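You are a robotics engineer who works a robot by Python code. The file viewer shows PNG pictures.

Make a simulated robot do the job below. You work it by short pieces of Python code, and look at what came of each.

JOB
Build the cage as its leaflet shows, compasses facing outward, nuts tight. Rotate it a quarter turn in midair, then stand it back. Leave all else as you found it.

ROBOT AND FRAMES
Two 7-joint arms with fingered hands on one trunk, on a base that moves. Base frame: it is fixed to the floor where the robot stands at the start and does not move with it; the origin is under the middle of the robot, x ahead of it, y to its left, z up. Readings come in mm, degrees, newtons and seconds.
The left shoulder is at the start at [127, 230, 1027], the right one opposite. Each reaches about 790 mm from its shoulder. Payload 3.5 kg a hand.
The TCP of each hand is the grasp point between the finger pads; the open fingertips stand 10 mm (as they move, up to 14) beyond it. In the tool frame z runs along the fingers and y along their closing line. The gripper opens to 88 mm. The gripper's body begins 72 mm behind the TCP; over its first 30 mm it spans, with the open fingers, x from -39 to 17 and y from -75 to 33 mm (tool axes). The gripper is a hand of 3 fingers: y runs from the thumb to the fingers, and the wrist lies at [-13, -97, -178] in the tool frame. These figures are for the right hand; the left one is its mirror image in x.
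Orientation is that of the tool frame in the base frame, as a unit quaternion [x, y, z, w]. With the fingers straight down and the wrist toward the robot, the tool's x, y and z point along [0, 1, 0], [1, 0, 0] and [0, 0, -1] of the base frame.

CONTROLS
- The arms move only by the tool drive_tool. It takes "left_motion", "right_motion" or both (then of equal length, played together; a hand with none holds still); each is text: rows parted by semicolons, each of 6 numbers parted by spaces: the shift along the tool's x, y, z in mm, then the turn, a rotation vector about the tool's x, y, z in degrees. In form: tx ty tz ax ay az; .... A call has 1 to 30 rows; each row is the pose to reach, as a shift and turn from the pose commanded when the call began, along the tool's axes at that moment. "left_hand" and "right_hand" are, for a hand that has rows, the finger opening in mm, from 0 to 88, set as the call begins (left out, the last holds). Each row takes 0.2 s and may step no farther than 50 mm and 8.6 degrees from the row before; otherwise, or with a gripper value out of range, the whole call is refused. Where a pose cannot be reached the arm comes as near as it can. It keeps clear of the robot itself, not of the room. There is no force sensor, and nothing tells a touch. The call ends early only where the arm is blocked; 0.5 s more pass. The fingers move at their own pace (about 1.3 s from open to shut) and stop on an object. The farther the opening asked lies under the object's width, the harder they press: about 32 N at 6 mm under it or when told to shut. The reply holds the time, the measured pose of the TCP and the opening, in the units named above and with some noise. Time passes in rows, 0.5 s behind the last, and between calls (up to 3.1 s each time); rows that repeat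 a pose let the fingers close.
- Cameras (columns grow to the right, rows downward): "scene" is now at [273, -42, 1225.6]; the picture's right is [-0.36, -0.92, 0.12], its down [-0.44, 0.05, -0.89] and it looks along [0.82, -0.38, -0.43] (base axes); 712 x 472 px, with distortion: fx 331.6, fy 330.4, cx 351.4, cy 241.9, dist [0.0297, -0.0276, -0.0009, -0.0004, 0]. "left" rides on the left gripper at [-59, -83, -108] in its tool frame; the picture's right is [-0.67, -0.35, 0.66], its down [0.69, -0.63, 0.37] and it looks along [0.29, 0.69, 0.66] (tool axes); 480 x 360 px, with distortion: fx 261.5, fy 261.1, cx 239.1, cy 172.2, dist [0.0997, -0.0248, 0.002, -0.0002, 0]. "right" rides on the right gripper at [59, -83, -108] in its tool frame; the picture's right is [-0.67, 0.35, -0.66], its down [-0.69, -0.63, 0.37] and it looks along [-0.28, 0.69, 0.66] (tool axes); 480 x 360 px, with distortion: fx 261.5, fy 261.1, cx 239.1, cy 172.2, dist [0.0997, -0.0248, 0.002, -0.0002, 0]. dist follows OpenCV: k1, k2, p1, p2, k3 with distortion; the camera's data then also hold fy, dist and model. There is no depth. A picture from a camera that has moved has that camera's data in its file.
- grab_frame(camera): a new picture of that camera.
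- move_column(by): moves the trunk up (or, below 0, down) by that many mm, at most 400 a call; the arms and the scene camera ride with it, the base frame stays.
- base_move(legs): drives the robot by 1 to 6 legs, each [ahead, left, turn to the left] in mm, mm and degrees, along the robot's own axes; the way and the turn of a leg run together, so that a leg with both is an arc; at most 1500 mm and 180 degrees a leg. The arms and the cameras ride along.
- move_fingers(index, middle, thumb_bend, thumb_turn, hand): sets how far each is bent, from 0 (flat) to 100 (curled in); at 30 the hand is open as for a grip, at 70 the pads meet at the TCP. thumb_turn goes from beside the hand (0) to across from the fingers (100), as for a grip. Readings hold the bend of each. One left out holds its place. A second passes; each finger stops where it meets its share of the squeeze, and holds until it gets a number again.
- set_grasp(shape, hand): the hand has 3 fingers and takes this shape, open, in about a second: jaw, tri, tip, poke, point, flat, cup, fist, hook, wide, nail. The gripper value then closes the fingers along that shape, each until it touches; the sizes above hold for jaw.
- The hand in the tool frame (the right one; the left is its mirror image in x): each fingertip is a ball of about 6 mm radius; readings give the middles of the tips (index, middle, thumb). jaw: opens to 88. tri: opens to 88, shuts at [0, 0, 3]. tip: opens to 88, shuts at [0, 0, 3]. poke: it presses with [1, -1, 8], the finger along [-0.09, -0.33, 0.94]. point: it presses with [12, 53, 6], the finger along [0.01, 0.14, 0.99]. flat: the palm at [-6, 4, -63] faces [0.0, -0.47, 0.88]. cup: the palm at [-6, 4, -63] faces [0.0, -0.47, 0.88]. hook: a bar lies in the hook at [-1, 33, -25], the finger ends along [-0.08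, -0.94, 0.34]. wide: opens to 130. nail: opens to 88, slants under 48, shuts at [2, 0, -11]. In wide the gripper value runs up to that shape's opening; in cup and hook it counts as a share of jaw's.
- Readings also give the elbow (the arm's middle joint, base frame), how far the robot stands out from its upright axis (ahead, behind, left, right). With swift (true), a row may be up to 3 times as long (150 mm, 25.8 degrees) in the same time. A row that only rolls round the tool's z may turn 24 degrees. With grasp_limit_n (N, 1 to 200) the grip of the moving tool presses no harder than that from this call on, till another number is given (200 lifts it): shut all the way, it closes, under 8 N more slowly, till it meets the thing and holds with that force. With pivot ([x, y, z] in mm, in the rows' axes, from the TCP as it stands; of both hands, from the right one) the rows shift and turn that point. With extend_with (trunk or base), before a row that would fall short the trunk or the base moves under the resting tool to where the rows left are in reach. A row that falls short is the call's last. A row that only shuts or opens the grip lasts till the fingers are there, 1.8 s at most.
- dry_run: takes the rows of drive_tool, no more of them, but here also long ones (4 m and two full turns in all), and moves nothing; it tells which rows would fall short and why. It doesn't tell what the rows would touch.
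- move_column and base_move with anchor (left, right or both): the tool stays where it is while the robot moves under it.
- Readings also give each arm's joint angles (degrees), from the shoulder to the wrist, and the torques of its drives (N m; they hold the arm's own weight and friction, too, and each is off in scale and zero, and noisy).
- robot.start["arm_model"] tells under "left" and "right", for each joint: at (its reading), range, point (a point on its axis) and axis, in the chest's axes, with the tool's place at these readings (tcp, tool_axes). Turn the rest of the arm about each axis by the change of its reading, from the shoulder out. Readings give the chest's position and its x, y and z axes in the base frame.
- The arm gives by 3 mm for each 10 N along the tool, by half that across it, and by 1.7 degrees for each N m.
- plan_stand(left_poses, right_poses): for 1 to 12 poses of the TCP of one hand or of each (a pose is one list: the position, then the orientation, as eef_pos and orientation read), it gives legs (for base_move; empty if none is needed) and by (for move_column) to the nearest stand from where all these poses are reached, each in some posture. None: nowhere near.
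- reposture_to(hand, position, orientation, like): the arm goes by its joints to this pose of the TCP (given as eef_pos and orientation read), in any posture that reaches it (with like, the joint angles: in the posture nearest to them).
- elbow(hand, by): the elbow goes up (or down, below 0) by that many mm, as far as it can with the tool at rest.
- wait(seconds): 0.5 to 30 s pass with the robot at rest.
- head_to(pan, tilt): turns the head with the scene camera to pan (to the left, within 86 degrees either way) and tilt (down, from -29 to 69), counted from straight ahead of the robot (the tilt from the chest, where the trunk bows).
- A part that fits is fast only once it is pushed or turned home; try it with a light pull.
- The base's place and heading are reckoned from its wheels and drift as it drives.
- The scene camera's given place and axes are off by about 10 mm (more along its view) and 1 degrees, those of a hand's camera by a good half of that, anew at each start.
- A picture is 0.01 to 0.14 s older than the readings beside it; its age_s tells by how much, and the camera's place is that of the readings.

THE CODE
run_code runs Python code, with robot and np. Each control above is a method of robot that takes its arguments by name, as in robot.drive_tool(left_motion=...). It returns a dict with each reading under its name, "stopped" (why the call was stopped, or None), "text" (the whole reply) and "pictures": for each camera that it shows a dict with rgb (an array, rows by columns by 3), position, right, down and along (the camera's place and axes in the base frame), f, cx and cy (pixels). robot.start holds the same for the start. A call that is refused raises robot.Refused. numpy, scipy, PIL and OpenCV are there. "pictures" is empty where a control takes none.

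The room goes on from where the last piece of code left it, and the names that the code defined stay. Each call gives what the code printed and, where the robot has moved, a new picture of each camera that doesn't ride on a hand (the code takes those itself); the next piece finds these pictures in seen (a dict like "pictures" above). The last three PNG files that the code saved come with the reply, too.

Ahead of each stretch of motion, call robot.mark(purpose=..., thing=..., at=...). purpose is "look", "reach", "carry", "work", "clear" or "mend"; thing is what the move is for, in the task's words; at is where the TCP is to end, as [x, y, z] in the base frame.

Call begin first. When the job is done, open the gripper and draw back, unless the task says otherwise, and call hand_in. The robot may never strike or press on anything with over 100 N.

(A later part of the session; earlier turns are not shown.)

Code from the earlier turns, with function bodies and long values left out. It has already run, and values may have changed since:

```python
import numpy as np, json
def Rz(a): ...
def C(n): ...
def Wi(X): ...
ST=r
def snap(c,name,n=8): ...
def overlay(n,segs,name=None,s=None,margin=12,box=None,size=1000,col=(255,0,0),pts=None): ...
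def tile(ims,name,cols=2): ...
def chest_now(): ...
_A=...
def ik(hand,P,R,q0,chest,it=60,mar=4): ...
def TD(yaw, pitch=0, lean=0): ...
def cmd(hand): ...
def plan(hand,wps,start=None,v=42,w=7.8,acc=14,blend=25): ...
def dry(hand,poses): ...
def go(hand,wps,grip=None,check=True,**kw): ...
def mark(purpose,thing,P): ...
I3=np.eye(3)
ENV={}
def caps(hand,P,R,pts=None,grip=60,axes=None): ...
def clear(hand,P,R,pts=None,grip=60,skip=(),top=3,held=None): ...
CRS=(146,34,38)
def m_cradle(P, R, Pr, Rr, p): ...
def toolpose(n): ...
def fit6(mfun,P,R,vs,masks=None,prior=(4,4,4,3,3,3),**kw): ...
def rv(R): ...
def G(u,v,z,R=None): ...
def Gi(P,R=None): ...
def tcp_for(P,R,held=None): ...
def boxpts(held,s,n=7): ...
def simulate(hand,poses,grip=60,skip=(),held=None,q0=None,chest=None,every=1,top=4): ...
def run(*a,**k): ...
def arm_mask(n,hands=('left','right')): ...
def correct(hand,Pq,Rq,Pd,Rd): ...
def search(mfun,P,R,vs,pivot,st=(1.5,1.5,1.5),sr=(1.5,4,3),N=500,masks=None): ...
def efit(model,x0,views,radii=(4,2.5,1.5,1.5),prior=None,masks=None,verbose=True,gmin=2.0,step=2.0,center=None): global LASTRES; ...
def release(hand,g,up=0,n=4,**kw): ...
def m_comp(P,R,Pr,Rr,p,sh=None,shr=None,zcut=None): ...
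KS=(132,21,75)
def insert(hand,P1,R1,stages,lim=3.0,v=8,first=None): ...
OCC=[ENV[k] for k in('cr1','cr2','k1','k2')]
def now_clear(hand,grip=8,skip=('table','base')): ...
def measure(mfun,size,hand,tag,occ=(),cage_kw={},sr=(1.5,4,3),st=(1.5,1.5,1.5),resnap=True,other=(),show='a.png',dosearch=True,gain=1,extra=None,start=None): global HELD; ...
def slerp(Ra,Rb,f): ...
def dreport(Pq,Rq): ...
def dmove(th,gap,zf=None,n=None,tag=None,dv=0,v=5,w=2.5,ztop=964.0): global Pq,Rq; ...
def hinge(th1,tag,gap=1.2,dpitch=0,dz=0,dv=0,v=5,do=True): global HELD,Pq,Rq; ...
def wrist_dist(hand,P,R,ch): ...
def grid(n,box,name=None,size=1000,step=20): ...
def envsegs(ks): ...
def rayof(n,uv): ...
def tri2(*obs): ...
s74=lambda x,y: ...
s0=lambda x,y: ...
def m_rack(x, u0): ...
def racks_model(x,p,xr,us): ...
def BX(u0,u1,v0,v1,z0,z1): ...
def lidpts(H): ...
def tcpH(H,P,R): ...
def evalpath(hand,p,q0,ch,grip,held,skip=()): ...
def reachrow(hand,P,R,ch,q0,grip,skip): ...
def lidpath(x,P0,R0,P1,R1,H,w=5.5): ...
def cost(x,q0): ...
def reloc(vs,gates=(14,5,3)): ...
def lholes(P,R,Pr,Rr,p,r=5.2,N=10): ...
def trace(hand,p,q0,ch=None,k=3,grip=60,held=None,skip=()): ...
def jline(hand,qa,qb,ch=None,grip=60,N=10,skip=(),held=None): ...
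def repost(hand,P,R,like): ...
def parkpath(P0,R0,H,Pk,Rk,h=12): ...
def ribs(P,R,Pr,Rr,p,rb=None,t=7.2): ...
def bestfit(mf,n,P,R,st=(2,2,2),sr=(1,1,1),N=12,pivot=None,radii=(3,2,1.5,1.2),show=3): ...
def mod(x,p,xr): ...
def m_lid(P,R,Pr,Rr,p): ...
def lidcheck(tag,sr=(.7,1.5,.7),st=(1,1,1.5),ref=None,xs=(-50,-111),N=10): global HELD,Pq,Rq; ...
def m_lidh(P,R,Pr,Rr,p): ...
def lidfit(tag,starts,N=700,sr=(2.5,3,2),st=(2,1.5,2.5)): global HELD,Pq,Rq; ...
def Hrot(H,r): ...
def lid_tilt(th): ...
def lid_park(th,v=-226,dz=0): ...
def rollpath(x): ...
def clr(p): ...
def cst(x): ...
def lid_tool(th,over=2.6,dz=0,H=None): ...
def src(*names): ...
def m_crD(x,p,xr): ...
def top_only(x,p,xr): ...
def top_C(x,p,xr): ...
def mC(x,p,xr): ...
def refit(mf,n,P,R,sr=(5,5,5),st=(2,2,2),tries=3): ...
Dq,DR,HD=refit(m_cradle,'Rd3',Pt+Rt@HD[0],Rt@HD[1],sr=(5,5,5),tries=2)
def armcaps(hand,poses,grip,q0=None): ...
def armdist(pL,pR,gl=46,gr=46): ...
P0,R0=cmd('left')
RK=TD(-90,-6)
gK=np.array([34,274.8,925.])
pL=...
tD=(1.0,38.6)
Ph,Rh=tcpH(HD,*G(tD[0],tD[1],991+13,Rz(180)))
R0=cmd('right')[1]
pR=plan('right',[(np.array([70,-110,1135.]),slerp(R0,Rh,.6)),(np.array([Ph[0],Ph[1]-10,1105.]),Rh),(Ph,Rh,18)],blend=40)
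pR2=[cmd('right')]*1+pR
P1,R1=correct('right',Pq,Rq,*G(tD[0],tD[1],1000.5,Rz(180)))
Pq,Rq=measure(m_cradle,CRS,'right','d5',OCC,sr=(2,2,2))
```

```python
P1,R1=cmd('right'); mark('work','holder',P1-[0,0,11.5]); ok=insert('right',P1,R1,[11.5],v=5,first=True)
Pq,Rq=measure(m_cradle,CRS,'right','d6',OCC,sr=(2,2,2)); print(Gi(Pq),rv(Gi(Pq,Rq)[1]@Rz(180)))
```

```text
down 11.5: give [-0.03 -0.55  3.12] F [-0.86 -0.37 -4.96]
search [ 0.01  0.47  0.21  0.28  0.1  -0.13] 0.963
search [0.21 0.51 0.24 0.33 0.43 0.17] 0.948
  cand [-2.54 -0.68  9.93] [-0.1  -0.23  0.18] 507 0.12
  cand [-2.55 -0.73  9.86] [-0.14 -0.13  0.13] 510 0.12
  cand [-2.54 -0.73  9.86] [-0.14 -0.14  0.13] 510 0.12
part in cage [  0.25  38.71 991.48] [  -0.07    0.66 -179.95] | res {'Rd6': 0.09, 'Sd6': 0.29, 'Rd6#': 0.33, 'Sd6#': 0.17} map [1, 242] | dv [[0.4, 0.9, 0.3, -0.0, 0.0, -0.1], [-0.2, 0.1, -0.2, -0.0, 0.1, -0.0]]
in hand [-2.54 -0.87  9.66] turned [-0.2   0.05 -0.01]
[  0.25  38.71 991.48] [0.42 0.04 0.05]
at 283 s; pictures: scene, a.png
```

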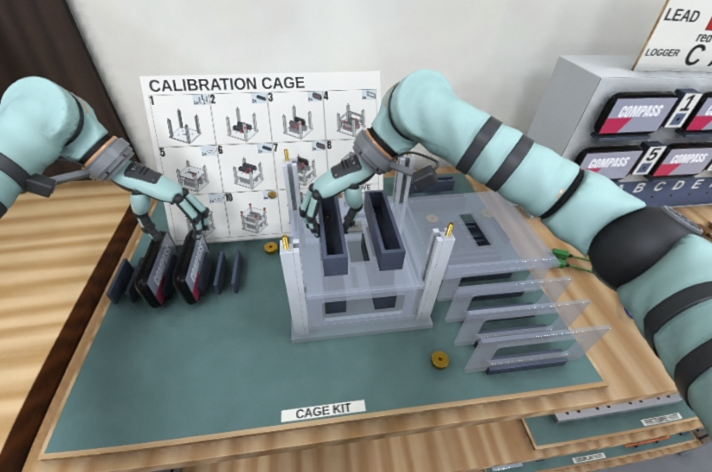

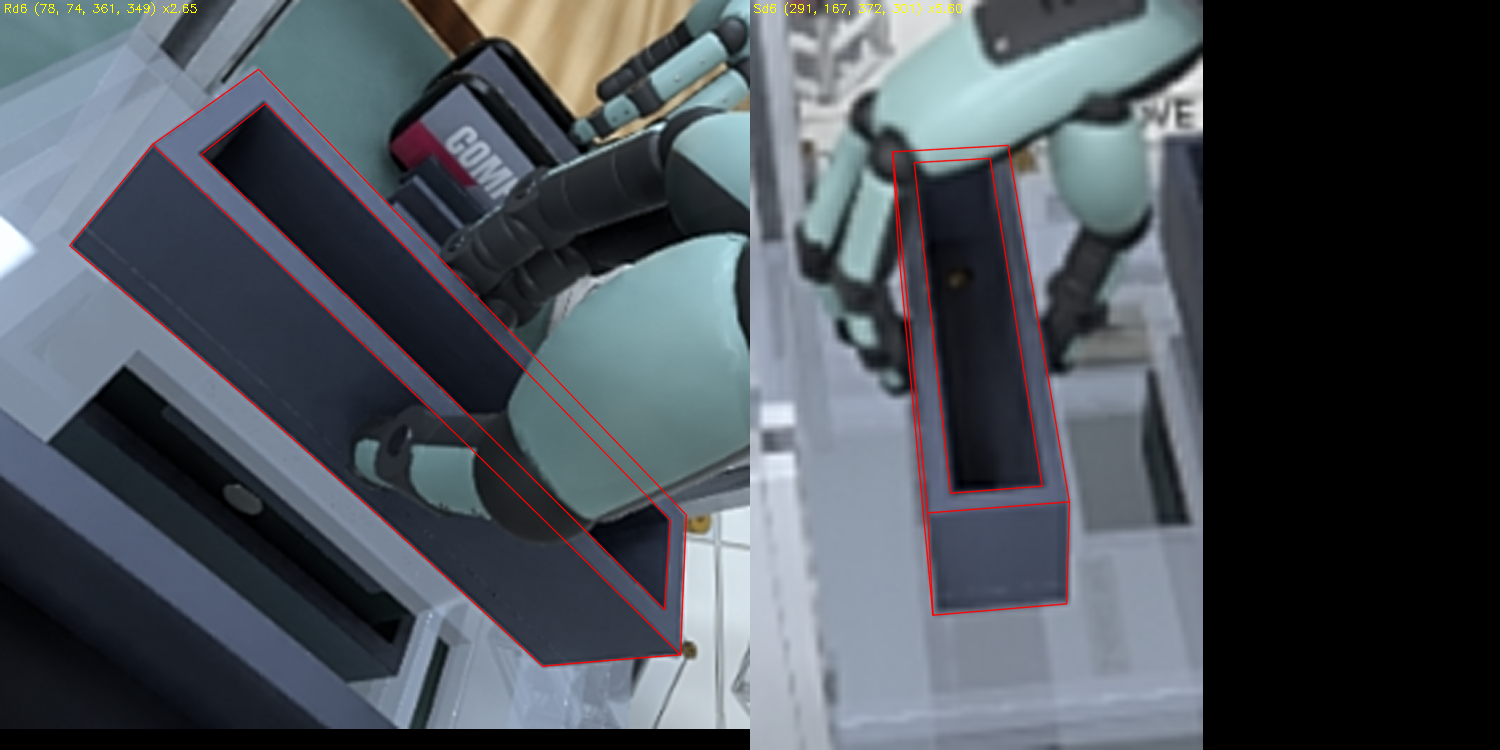

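```python
mark('clear','holder',cmd('right')[0]); release('right',46,up=2,n=3)
ENV['cr4']=(Pq.copy(),Rq.copy(),np.array(CRS,float)); OCC.append((Pq.copy(),Rq.copy(),np.array(CRS,float)))
snap('left','Lk2'); snap('scene','Sk2')
k0=np.array([34,276.8,906.]); K2=fit6(m_comp,k0,I3,['Lk2'],{'Lk2':arm_mask('Lk2')},radii=(4,3,2,1.5),prior=(3,3,2,1,.5,1))
K3=fit6(m_comp,k0+[0,55,0],I3,['Lk2'],{'Lk2':arm_mask('Lk2')},radii=(4,3,2,1.5),prior=(3,3,2,1,.5,1)); print(K2[0],K3[0])
tile([overlay('Lk2',m_comp(*K2,*K2,C('Lk2'))+m_comp(*K3,*K3,C('Lk2')),box=(0,0,480,360),size=900),overlay('Sk2',m_comp(*K2,*K2,C('Sk2'))+m_comp(*K3,*K3,C('Sk2')),size=675,margin=30)],'a.png',2)
print(_A['left'][3])
```

```text
t=283.9 right at [  -0.9   40.2 1001.9] meas-cmd [ 0.15 -0.67  0.82] [0.24 0.19 0.02] grip 44.9 q [ 78.  38. -47.  78. 130. -89. -15.] elbow [-184. -268. 1103.]
fit [ 1.53 -1.29 -0.29  1.65 -0.15  0.33] +- [0.05 0.21 0.45 0.15 0.24 0.13] {'Lk2': (246, 0.1)}
fit [ 1.44 -0.42  2.33 -0.28  0.64  0.01] +- [0.05 0.05 0.24 0.07 0.23 0.06] {'Lk2': (273, 0.14)}
[ 35.53 275.51 905.71] [ 35.44 331.38 908.33]
[[ -66.  170.]
 [ -23.  147.]
 [-147.  147.]
 [   2.  144.]
 [-164.  164.]
 [-164.  164.]
 [-172.  172.]]
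at 284 s; pictures: scene, a.png
```

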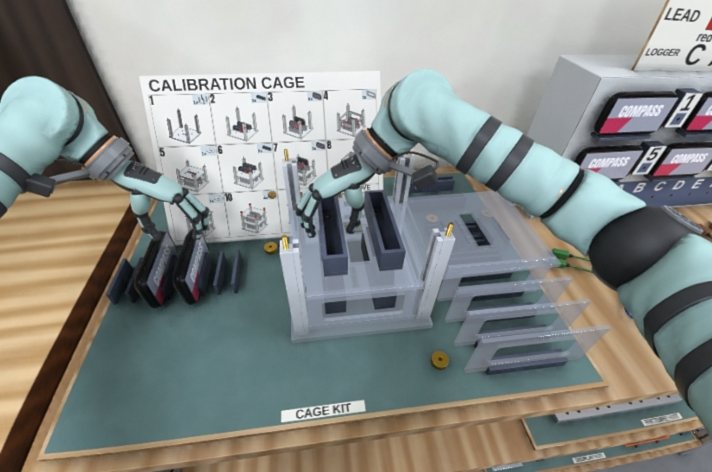

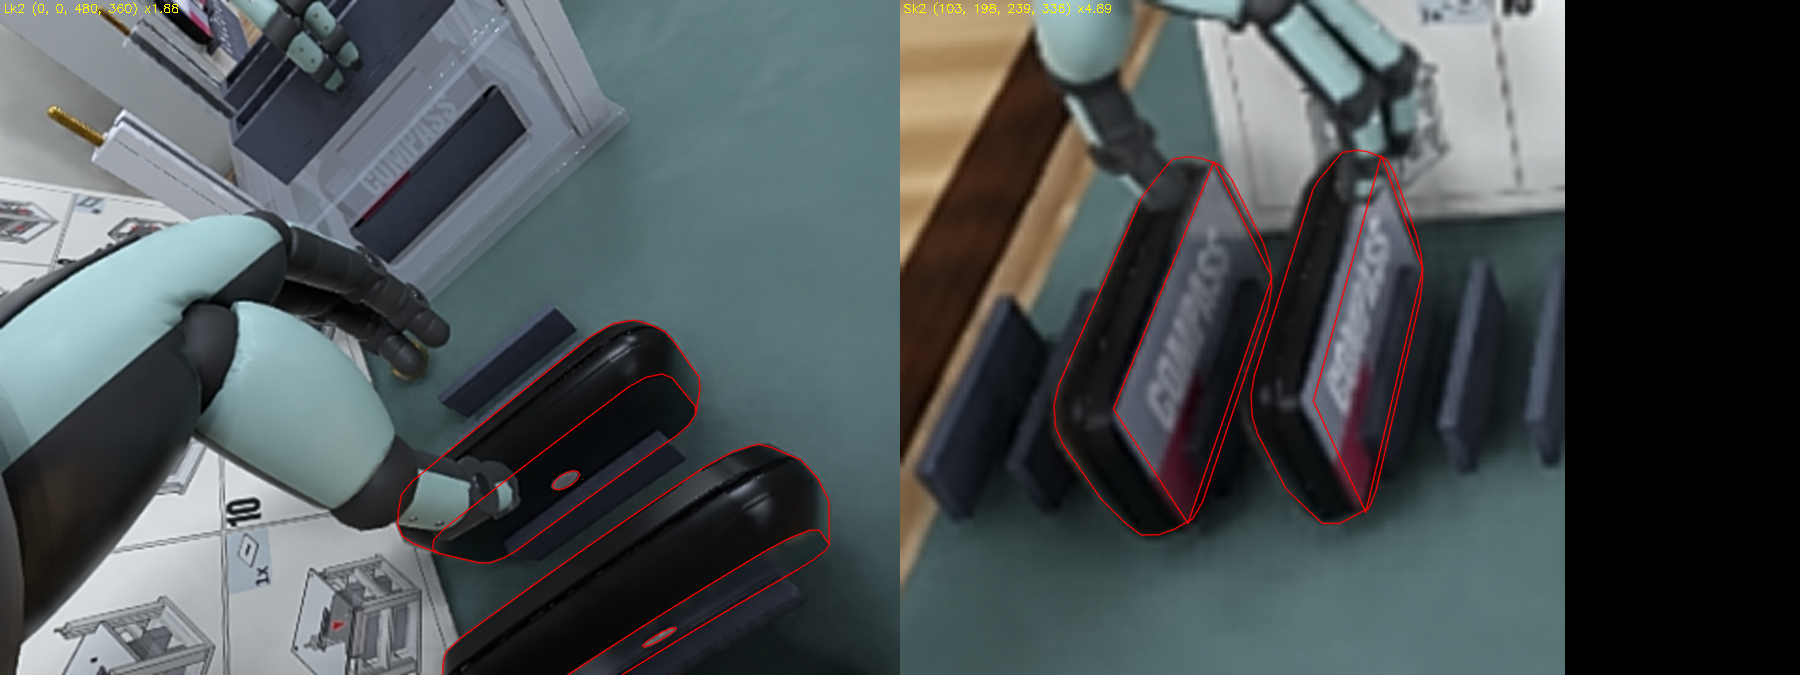

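```python
ch=chest_now(); q0=np.array(ST['right_joint angles']); print(ch[0])
for i in(1,2,3,4):
    w=ENV[f'win{i}']; gW=np.array([w[0][0]+1.5,w[0][1]+1,w[0][2]+37.3])
    for dz in (0,55,150,240):
        P=gW+[0,0,dz]; q,e1,e2,pts=ik('right',P,TD(0),[40,60,-40,110,90,-60,20],ch,it=80); print(i,dz,round(wrist_dist('right',P,TD(0),ch)),np.round(q),round(e1+e2,1),np.round(pts[3]))
for tg,yaw in(((94,0),0),((-94,0),0),((0,94),90),((0,-94),90)):
    for z in(1146,1053):
        P=np.array([tg[0],tg[1],z]); print(tg,z,round(wrist_dist('right',P,TD(yaw),ch)),reachrow('right',P,TD(yaw),ch,q0,8,()),clear('right',P,TD(yaw),None,8,top=2))
```

```text
[-521.01   68.35 1146.2 ]
1 0 202 [ 10.  82.   0. 140.  87. -90.  81.] 31.7 [-440. -468. 1098.]
1 55 198 [-62. 110.  72. 140.  89. -68.  85.] 15.6 [-450. -451. 1247.]
1 150 226 [-11. 105.  47. 139. 116. -90.  85.] 0.0 [-457. -458. 1233.]
1 240 281 [  62.  109.  -10.  131.  137. -103.   85.] 0.0 [-443. -448. 1262.]
2 0 241 [  18.   62.   -1.  140.   86. -113.   84.] 3.0 [-408. -432. 1007.]
2 55 238 [  25.   76.   -1.  140.   98. -109.   90.] 2.7 [-393. -455. 1084.]
2 150 262 [ 48. 102. -13. 136. 114. -92.  85.] 0.0 [-414. -456. 1224.]
2 240 310 [  88.  102.  -38.  126.  131. -105.   86.] 0.0 [-402. -444. 1257.]
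3 0 281 [ 31.  77. -20. 133.  80. -92.  84.] 0.0 [-380. -452. 1088.]
3 55 279 [ 39.  84. -20. 133.  92. -94.  86.] 0.0 [-374. -456. 1135.]
3 150 299 [ 63.  94. -29. 128. 111. -96.  84.] 0.0 [-374. -450. 1208.]
3 240 342 [  94.   95.  -48.  119.  126. -104.   83.] 0.0 [-370. -436. 1256.]
4 0 321 [ 47.  81. -38. 124.  79. -82.  82.] 0.0 [-349. -446. 1124.]
4 55 319 [ 52.  83. -33. 124.  90. -89.  82.] 0.0 [-346. -445. 1145.]
4 150 337 [ 72.  88. -39. 120. 107. -96.  81.] 0.0 [-343. -439. 1203.]
4 240 376 [  96.   89.  -52.  111.  121. -104.   79.] 0.0 [-339. -424. 1254.]
(94, 0) 1146 512 q4=71 [(96, 'studFR'), (229, 'studFR')] [(97, 'mid1', 'studBR'), (104, 'idx1', 'studBL')]
(94, 0) 1053 491 q4=78 [(67, 'studFR'), (152, 'studFR')] [(38, 'thumb1', 'cr3'), (39, 'thumb1', 'cr4')]
(-94, 0) 1146 352 q4=118 [(228, 'studFR'), (232, 'studFR')] [(98, 'mid1', 'studFR'), (104, 'idx1', 'studFL')]
(-94, 0) 1053 321 q4=125 [(150, 'studFR'), (153, 'studFR')] [(37, 'mid1', 'cr3'), (38, 'idx1', 'cr4')]
(0, 94) 1146 524 q4=63 [(92, 'studFR'), (183, 'studFR')] [(99, 'mid1', 'studBL'), (102, 'idx1', 'studFL')]
(0, 94) 1053 504 q4=71 [(40, 'studFR'), (133, 'studFR')] [(39, 'thumb1', 'cr4'), (65, 'mid0', 'postBL')]
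(0, -94) 1146 500 q4=73 [(161, 'win1'), (226, 'studFR')] [(100, 'mid1', 'studBR'), (102, 'idx1', 'studFR')]
(0, -94) 1053 479 q4=80 [(113, 'win1'), (155, 'studBR')] [(41, 'mid1', 'cr3'), (65, 'mid0', 'postBR')]
at 284 s; pictures: none, as the robot has not moved
```

```python
P0,R0=cmd('right')
pR=plan('right',[(P0+[0,0,35],R0,20),(np.array([-5,0,1125.]),TD(80)),(np.array([-45,-200,1115.]),TD(15)),(np.array([-57,-223,1020.]),TD(0.1))],blend=35)
simulate('right',pR,46,skip=('table',),top=6)
gK=np.array([35.3,274.0,925.])-[0.6,2.0,0.8]
pL=plan('left',[(gK+[0,0,30],RK,14),(gK,RK,12)],blend=10); pL=[cmd('left')]*2+pL
simulate('left',pL,36,skip=('table',),top=6); print(len(pL),len(pR),min(armdist(pL,pR))); assert dry('left',pL) and dry('right',pR)
mark('reach','compass',gK); run(left=pL,right=pR,lg=36)
snap('left','Lk2b'); K2=fit6(m_comp,*K2,['Lk2b'],{'Lk2b':arm_mask('Lk2b')},radii=(4,3,2,1.5),prior=(3,3,2,1,.5,1)); Pt,Rt=toolpose('Lk2b'); print(Rt.T@(K2[0]-Pt),K2[0]-Pt,ST['left_fingertips'])
overlay('Lk2b',m_comp(*K2,*K2,C('Lk2b')),'a.png',box=(0,0,480,360),size=900);
```

```text
sim 17 rows, ik err 0.0 q [ 74.  92. -59. 125.  91. -77.  81.] elbow [-353. -443. 1208.] [(4, 'thumb1', 'cr4', 0), (24, 'thumb1', 'cr3', 0), (28, 'thumb1', 'deck', 0), (37, 'mid1', 'cr4', 2), (42, 'thumb1', 'k2', 0), (47, 'mid1', 'wL', 0)]
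sim 7 rows, ik err 0.0 q [  68.   45.  -40.   60.  136. -107.  -30.] elbow [-209.  447. 1071.] [(1, 'thumb1', 'comp2', 4), (8, 'thumb0', 'comp3', 6), (13, 'thumb1', 'comp3', 5), (84, 'mid1', 'leaflet', 6), (90, 'mid1', 'leaffoot', 6), (124, 'mid0', 'deck', 4)]
7 17 149
dry left 7 every row is in reach
dry right 17 every row is in reach
t=288.4 left at [ 34.08 273.71 924.3 ] meas-cmd [-0.62  1.71  0.1 ] [ 0.14  0.19 -0.01] grip 35.9 q [  68.   46.  -39.   61.  136. -108.  -30.] elbow [-211.  449. 1075.]
t=288.4 right at [ -57.74 -224.64 1021.2 ] meas-cmd [-0.74 -1.64  1.2 ] [0.01 0.16 0.1 ] grip 46.2 q [ 74.  92. -58. 126.  92. -78.  81.] elbow [-355. -444. 1208.]
fit [-1.57  0.43  1.53 -2.22 -0.19  0.16] +- [0.04 0.09 0.15 0.13 0.19 0.13] {'Lk2b': (290, 0.24)}
[ 1.77 -2.82 17.04] [ -0.05   2.8  -17.13] [[-5.2, 24.1, 2.9], [10.1, 24.0, 4.2], [0.8, -25.4, 1.2]]
at 288 s; pictures: scene, a.png
```

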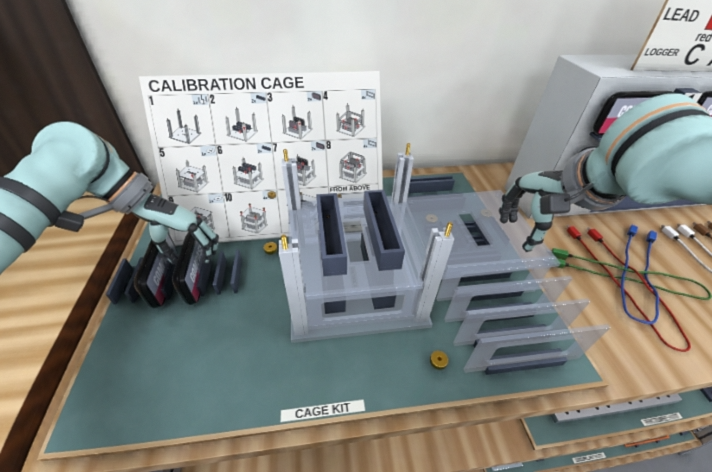

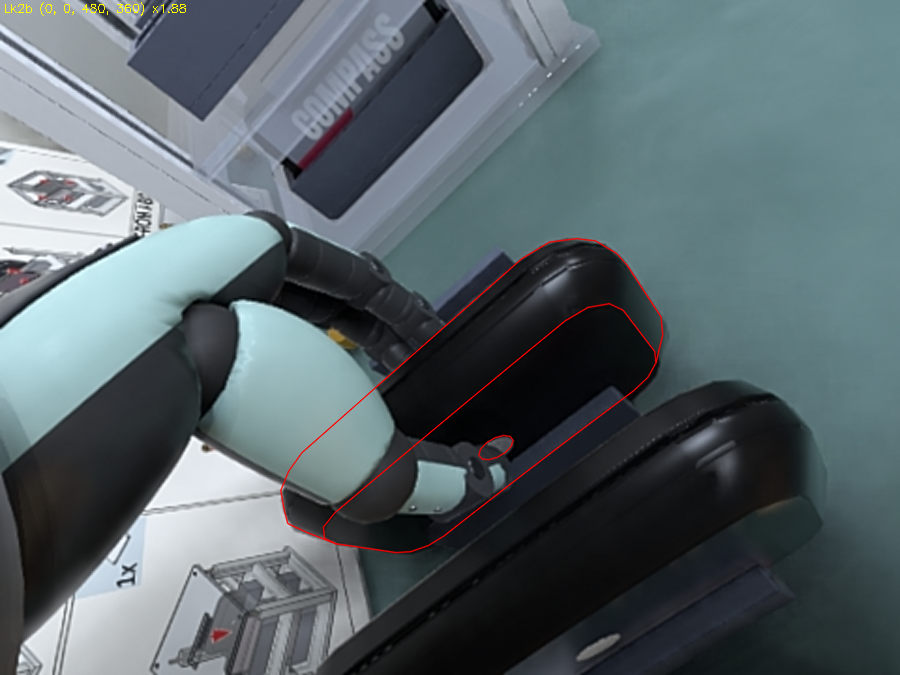

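```python
run(left=[cmd('left')]*2,lg=0,grasp_limit_n=25); print(ST['left_fingertips'])
ENV.pop('comp2'); P0,R0=cmd('left'); mark('carry','compass',P0+[0,0,90])
go('left',[(P0+[0,0,35],R0,14),(P0+[-5,-10,95],R0)],check=False,blend=15); print(ST['left_fingertips'])
HELD=(Rt.T@(K2[0]-Pt),Rt.T@K2[1]); snap('left','Lk2c'); Pt,Rt=toolpose('Lk2c')
Pq,Rq,HELD=refit(m_comp,'Lk2c',Pt+Rt@HELD[0],Rt@HELD[1],sr=(4,3,4),tries=3); print(rv(Rq))
overlay('Lk2c',m_comp(Pq,Rq,Pq,Rq,C('Lk2c')),'a.png',box=(0,0,480,360),size=900);
```

```text
t=289.9 left at [ 34.39 273.77 924.  ] meas-cmd [-0.31  1.77 -0.2 ] [ 0.14  0.19 -0.01] grip 14.6 q [  68.   46.  -39.   61.  136. -108.  -30.] elbow [-211.  449. 1075.]
[[-6.4, 12.0, 3.0], [9.1, 11.1, 3.3], [0.0, -16.4, 1.8]]
t=291.6 left at [  29.75  262.64 1020.  ] meas-cmd [0.05 0.64 0.8 ] [ 0.14  0.19 -0.01] grip 12.0 q [  77.   50.  -41.   65.  145. -114.  -18.] elbow [-205.  457. 1120.]
[[-4.9, 11.7, 3.6], [11.2, 10.7, 2.7], [-1.1, -16.7, 2.2]]
search [ 0.34 -0.65  0.1   3.19  0.73  1.97] 0.924
    314 0.13 [  28.8   266.73 1002.12] [ 1.7  -3.29 16.89] [3.15 1.17 2.05]
search [ 0.23 -0.41  0.73  2.96  0.83  1.84] 0.921
    314 0.13 [  28.8   266.73 1002.11] [ 1.7  -3.29 16.9 ] [3.17 1.15 2.06]
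search [ 0.24 -0.35  0.28  3.01  1.12  2.04] 0.924
    314 0.13 [  28.8   266.73 1002.12] [ 1.71 -3.29 16.89] [3.16 1.16 2.06]
[2.68 0.88 2.57]
at 292 s; pictures: scene, a.png
```

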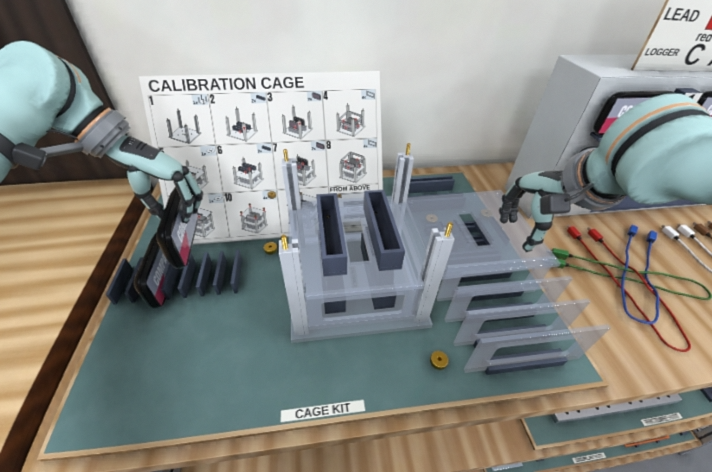

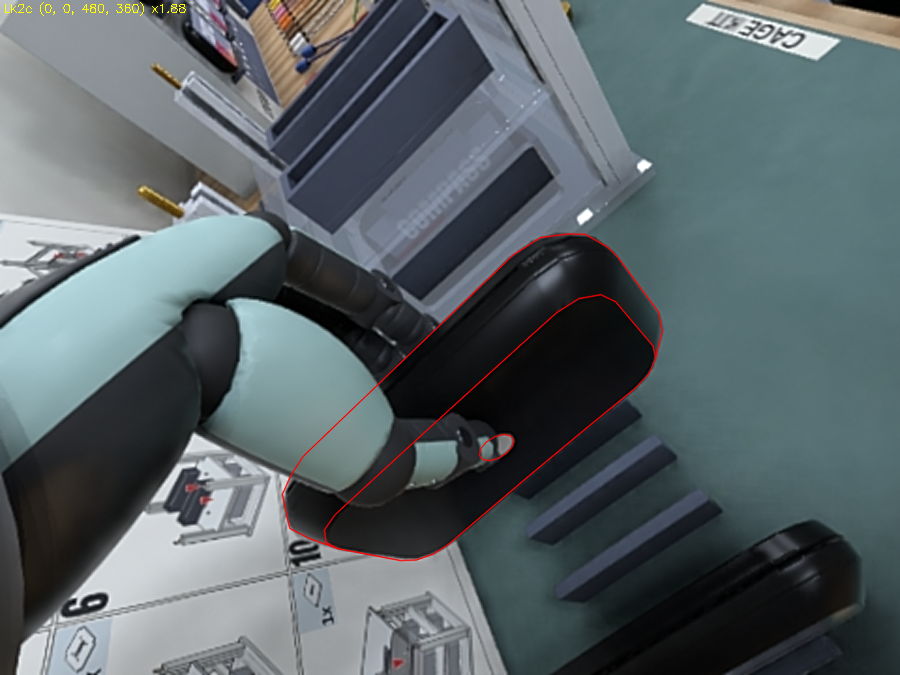

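```python
t3=Gi(ENV['cr3'][0])[:2]; Ph,Rh=tcp_for(*G(t3[0],t3[1],1052,I3)); P0,R0=cmd('left')
p=plan('left',[(np.array([12,200,1135.]),Rh),(np.array([Ph[0],60,1140.]),Rh),(np.array([Ph[0],Ph[1],1115.]),Rh),(Ph,Rh,15)],blend=35)
simulate('left',p,21,skip=('table',),held=boxpts(HELD,KS),top=6); print(min(armdist(p,[cmd('right')],21,46))); assert dry('left',p)
mark('carry','compass',Ph); run(left=p)
Pq,Rq=measure(m_comp,KS,'left','k2d',OCC,sr=(2,2,2)); print(Gi(Pq),rv(Gi(Pq,Rq)[1]),t3)
```

```text
sim 14 rows, ik err 0.0 q [ 98.  15. -48.  49. 131. -96. -10.] elbow [-164.  254. 1165.] [(4, 'held', 'cr3', 13), (25, 'held', 'studBL', 6), (28, 'held', 'postBL', 5), (32, 'held', 'postFL', 6), (32, 'held', 'studFL', 6), (35, 'held', 'postBR', 11)]
131
dry left 14 every row is in reach
t=295.4 left at [   3.04  -41.93 1070.3 ] meas-cmd [ 1.32  0.23 -0.04] [-0.01  0.15 -0.2 ] grip 12.0 q [ 97.  16. -47.  50. 130. -97.  -9.] elbow [-163.  256. 1163.]
search [-0.67  0.56 -0.01 -0.22 -0.28 -3.02] 0.9
search [-1.14 -0.39 -0.81  0.44  0.04 -4.24] 0.883
  cand [ 1.37 -3.92 16.09] [-1.11 -0.88  0.4 ] 180 0.3
  cand [ 0.71 -4.07 15.98] [-0.07 -1.29  4.56] 293 0.16
  cand [ 0.68 -3.48 16.81] [ 0.25 -1.55  4.83] 279 0.17
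part in cage [   0.86  -42.08 1052.34] [-0.67  1.05 -4.54] | res {'Lk2d': 0.19, 'Sk2d': 0.29, 'Lk2d#': 0.31, 'Sk2d#': 0.16} map [2, 146] | dv [[-0.2, -0.6, 0.8, 0.1, 0.0, -0.0], [-0.1, 0.1, -0.1, -0.0, 0.0, -0.0]]
in hand [ 0.73 -3.83 16.4 ] turned [-0.14 -1.16  4.26]
[   0.86  -42.08 1052.34] [-0.67  1.05 -4.54] [  1.53 -42.02]
at 295 s; pictures: scene, a.png
```

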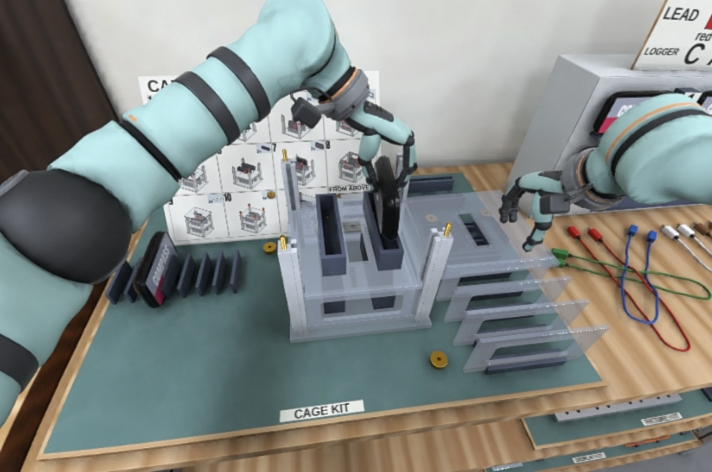

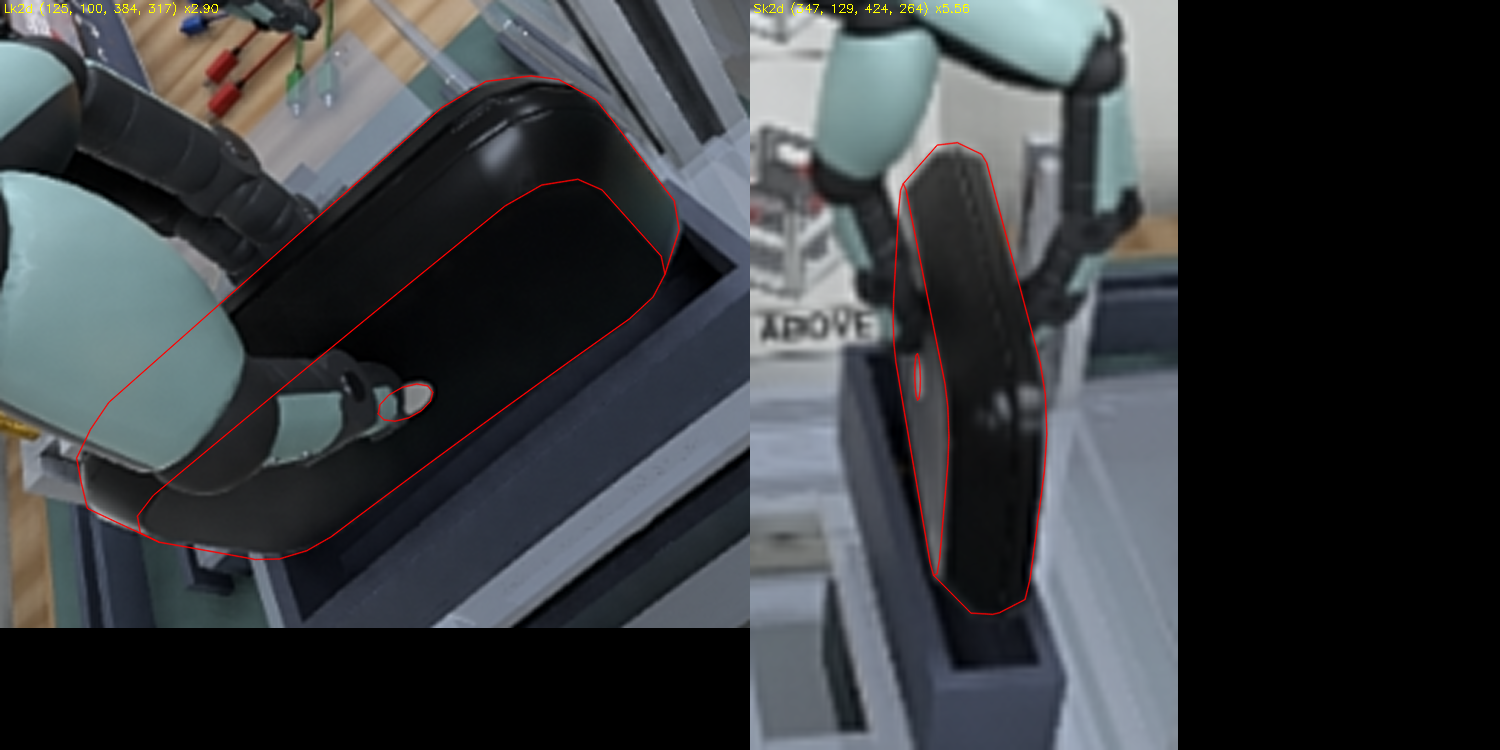

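```python
P1,R1=correct('left',Pq,Rq,*G(t3[0],t3[1]-.5,1050,I3))
mark('carry','compass',P1-[0,0,33]); ok=insert('left',P1,R1,[12],lim=2.5,v=6)
Pq,Rq=measure(m_comp,KS,'left','k2e',OCC,sr=(2,2,2)); print(Gi(Pq),rv(Gi(Pq,Rq)[1]),t3)
```

```text
down 12: give [-1.69  1.43  9.93] F [ -2.15  -6.64 -21.02]
search [ 0.94 -0.55  0.36 -0.61  1.59  5.72] 0.791
search [-1.07 -0.95  0.41  1.25  2.61  2.47] 0.694
  cand [ 0.18 -2.81 17.43] [ 1.13  1.59 -1.53] 177 0.28
  cand [ 0.55 -3.98 15.48] [-1.68  0.06 -8.12] 325 0.28
  cand [-1.76 -3.47 16.11] [-0.34 -5.95 -1.92] 238 0.31
part in cage [  -0.7   -41.3  1048.32] [-1.13  0.07  8.48] | res {'Lk2e': 0.3, 'Sk2e': 0.3, 'Lk2e#': 0.31, 'Sk2e#': 0.17} map [10, 127] | dv [[0.2, -0.5, 0.4, 0.2, -0.0, -0.1], [-0.1, 0.0, -0.3, -0.0, 0.0, -0.0]]
in hand [ 0.45 -3.98 15.48] turned [-1.72  0.29 -8.27]
[  -0.7   -41.3  1048.32] [-1.13  0.07  8.48] [  1.53 -42.02]
at 299 s; pictures: scene, a.png
```

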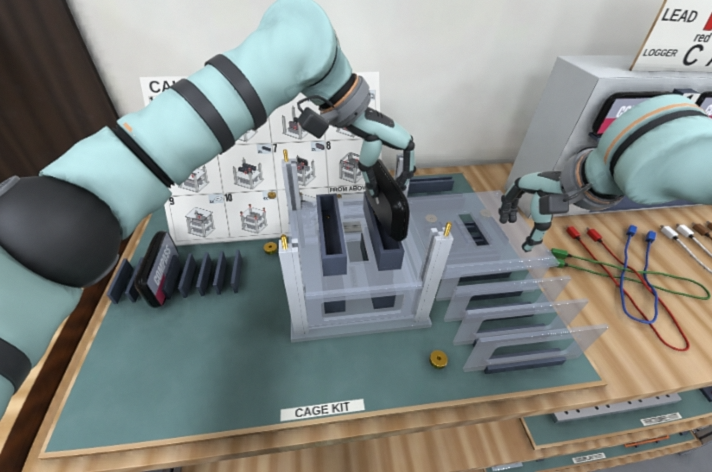

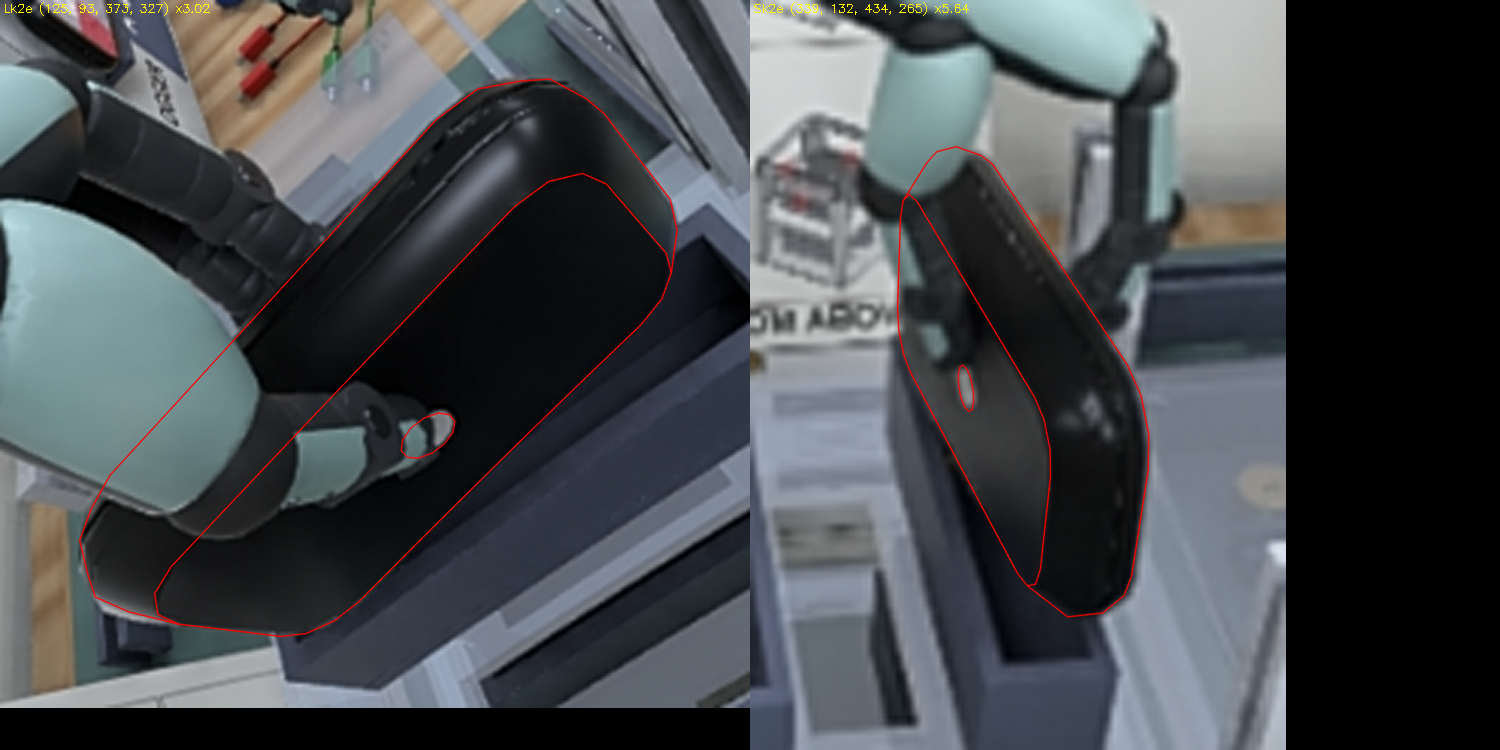

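```python
print(ST['left_fingertips'])
Pc,Rc=cmd('left'); mark('mend','compass',Pc+[0,0,10])
run(left=[(Pc+[0,0,6],Rc),(Pc+[0.5,-.3,10],Rz(-1.5)@Rc),(Pc+[1,-.5,10.5],Rz(-4.5)@Rc)]); print(ST['left_fingertips'])
Pq,Rq=measure(m_comp,KS,'left','k2f',OCC,sr=(2,2,5)); print(Gi(Pq),rv(Gi(Pq,Rq)[1]),t3)
```

```text
[[-7.3, 9.5, 3.1], [8.5, 8.3, 2.0], [-3.0, -17.1, 2.8]]
t=300.4 left at [   1.02  -42.8  1065.7 ] meas-cmd [-2.26  0.47 -0.77] [-0.25  0.17 -0.01] grip 11.0 q [ 96.  16. -48.  52. 128. -96.  -8.] elbow [-165.  259. 1158.]
[[-11.4, 8.5, 3.3], [9.3, 9.7, 2.8], [-2.1, -17.9, 2.3]]
search [-2.13  2.04 -0.2   2.06 -0.08 -5.9 ] 0.842
search [-2.09  1.51 -0.74  2.66  0.91 -6.95] 0.841
  cand [ 0.22 -4.87 15.02] [ 0.48 -0.32 -0.11] 136 0.26
  cand [-1.78 -7.61 14.49] [ 2.16 -2.45  6.65] 303 0.22
  cand [-1.83 -7.05 15.22] [ 2.42 -2.82  7.08] 296 0.22
part in cage [  -1.87  -38.8  1050.45] [ 0.69  1.8  -2.5 ] | res {'Lk2f': 0.21, 'Sk2f': 0.35, 'Lk2f#': 0.31, 'Sk2f#': 0.17} map [2, 135] | dv [[0.8, -0.0, 1.0, 0.0, 0.1, 0.1], [-0.2, 0.2, -0.0, -0.0, 0.0, -0.0]]
in hand [-1.76 -7.4  14.76] turned [ 2.24 -2.    6.32]
[  -1.87  -38.8  1050.45] [ 0.69  1.8  -2.5 ] [  1.53 -42.02]
at 300 s; pictures: scene, a.png
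```

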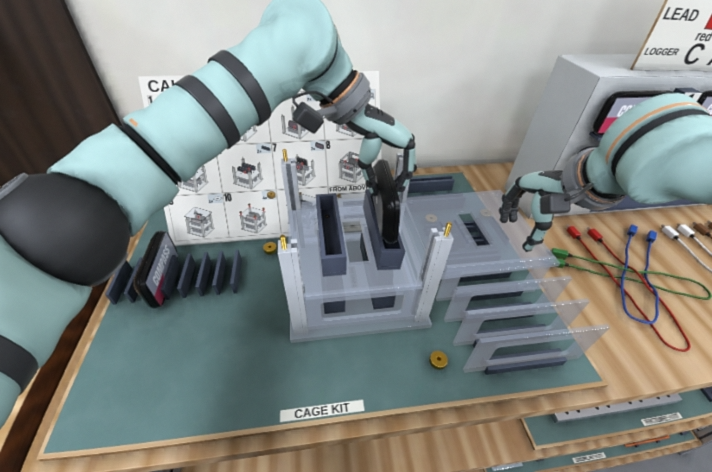

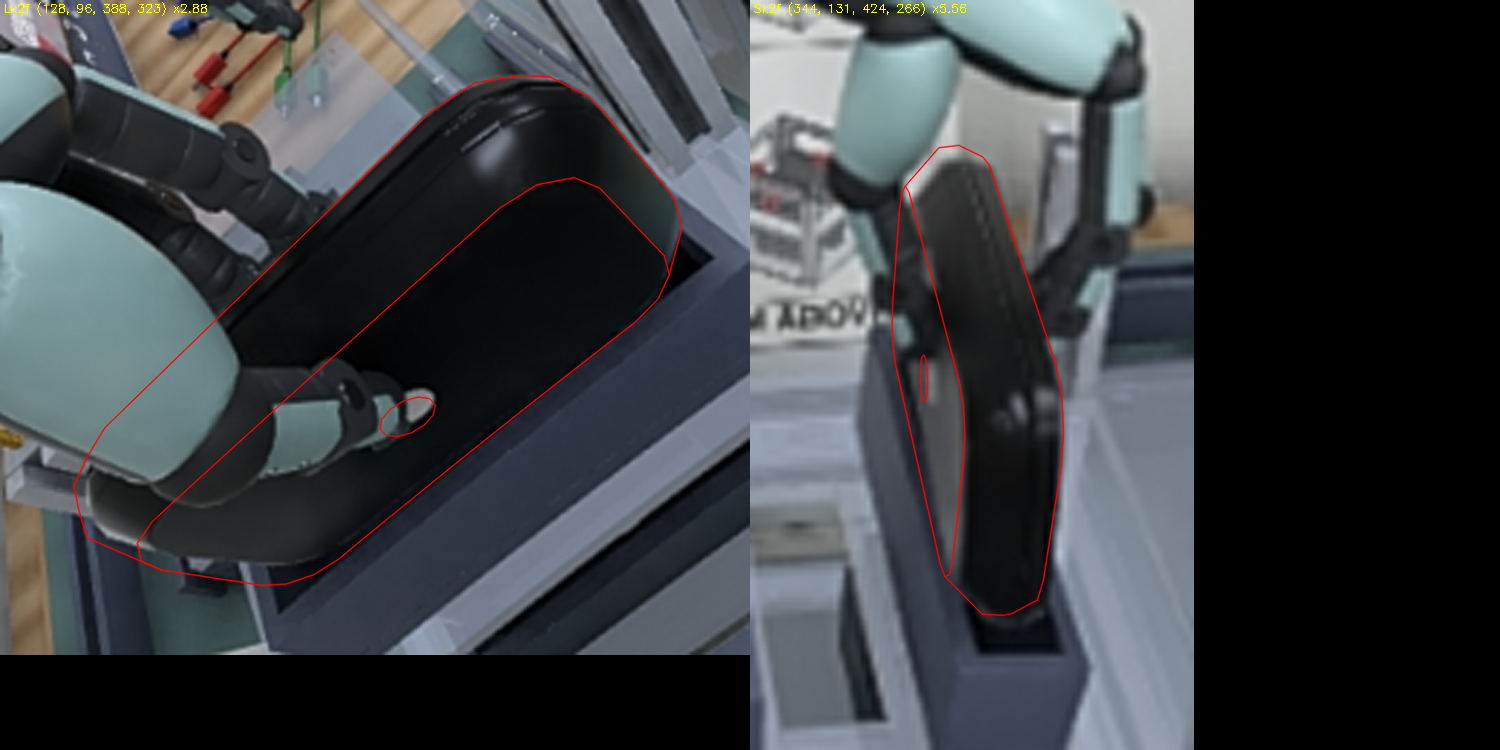

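```python
def multifit(mf,vs,starts,radii=(3,2,1.5,1.2),prior=(4,4,4,3,3,3)):
    mk={v:arm_mask(v) for v in vs}; out=[]
    for P,R in starts:
        a,b=fit6(mf,P,R,vs,mk,radii=radii,verbose=False,prior=prior); L=dict(LASTRES); out.append((sum(k/(r+.1) for k,r in L.values()),a,b,L))
    out.sort(key=lambda t:-t[0])
    for o in out[:3]: print('  ',np.round(Gi(o[1]),1),np.round(rv(Gi(o[1],o[2])[1]),1),o[3])
    return out[0][1:3]
vs=['Lk2f','Sk2f']
Pq,Rq=multifit(m_comp,vs,[G(t3[0]+du,t3[1],z,Rz(y)) for du in(-1.5,1) for z in(1045,1048) for y in(-2,0,2)])
Pt,Rt=toolpose('Lk2f'); HELD=(Rt.T@(Pq-Pt),Rt.T@Rq); print(HELD[0])
tile([overlay(v,m_comp(Pq,Rq,Pq,Rq,C(v)),size=750,margin=25) for v in vs],'a.png',2)
```

```text
[  -0.5  -42.2 1044.6] [ 2.6  0.5 -1.1] {'Lk2f': (209, 0.15), 'Sk2f': (99, 0.3)}
   [  -1.9  -41.2 1048.8] [-1.4  3.6 -3.6] {'Lk2f': (219, 0.23), 'Sk2f': (123, 0.26)}
   [  -1.1  -40.5 1049.7] [-1.2  2.1 -2.9] {'Lk2f': (202, 0.19), 'Sk2f': (118, 0.33)}
[ 0.25 -4.34 20.61]
at 300 s; pictures: a.png
```

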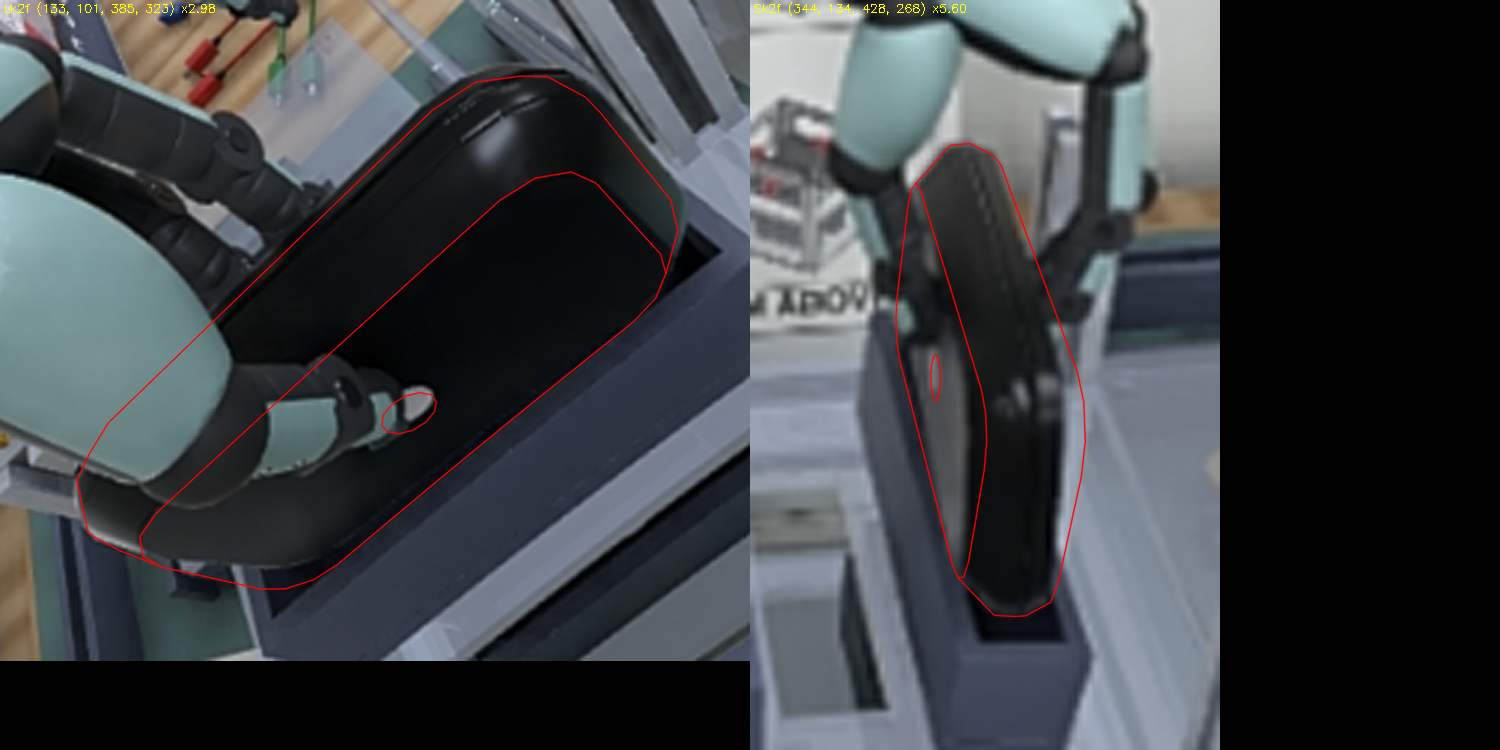

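```python
def m_compU(P,R,Pr,Rr,p):
    S=m_comp(P,R,Pr,Rr,p); Sr=m_comp(Pr,Rr,Pr,Rr,p)
    return [s for s,r in zip(S,Sr) if max((Wi(r[0])-Pr)@Rr[:,2],(Wi(r[1])-Pr)@Rr[:,2])>-15]
st=[search(m_compU,*G(0,-42,1048,Rz(-2)),vs,G(0,-42,1048),st=(1.5,1.5,1.5),sr=(2,2.5,2),N=1000) for _ in range(4)]
Pq,Rq=multifit(m_compU,vs,st,radii=(2,1.5,1.2))
Pt,Rt=toolpose('Lk2f'); HELD=(Rt.T@(Pq-Pt),Rt.T@Rq); print(HELD[0])
tile([overlay(v,m_comp(Pq,Rq,Pq,Rq,C(v)),size=750,margin=25) for v in vs],'a.png',2)
```

```text
search [-1.77  0.96  0.93  0.52  0.88 -1.16] 0.88
search [-1.96  2.44  1.69  0.86  1.11 -0.85] 0.878
search [-1.61  0.74  0.62 -0.15  0.04 -0.14] 0.885
search [-1.85  2.31  1.54  0.76  1.12 -0.73] 0.878
   [  -2.3  -41.  1049.3] [-1.5  3.  -3.6] {'Lk2f': (222, 0.17), 'Sk2f': (75, 0.3)}
   [  -2.2  -41.1 1049.3] [-1.5  3.  -3.6] {'Lk2f': (216, 0.18), 'Sk2f': (75, 0.28)}
   [  -2.   -39.4 1050.4] [-0.1  2.  -2.8] {'Lk2f': (223, 0.18), 'Sk2f': (68, 0.4)}
[-1.95 -5.18 16.  ]
at 300 s; pictures: a.png
```

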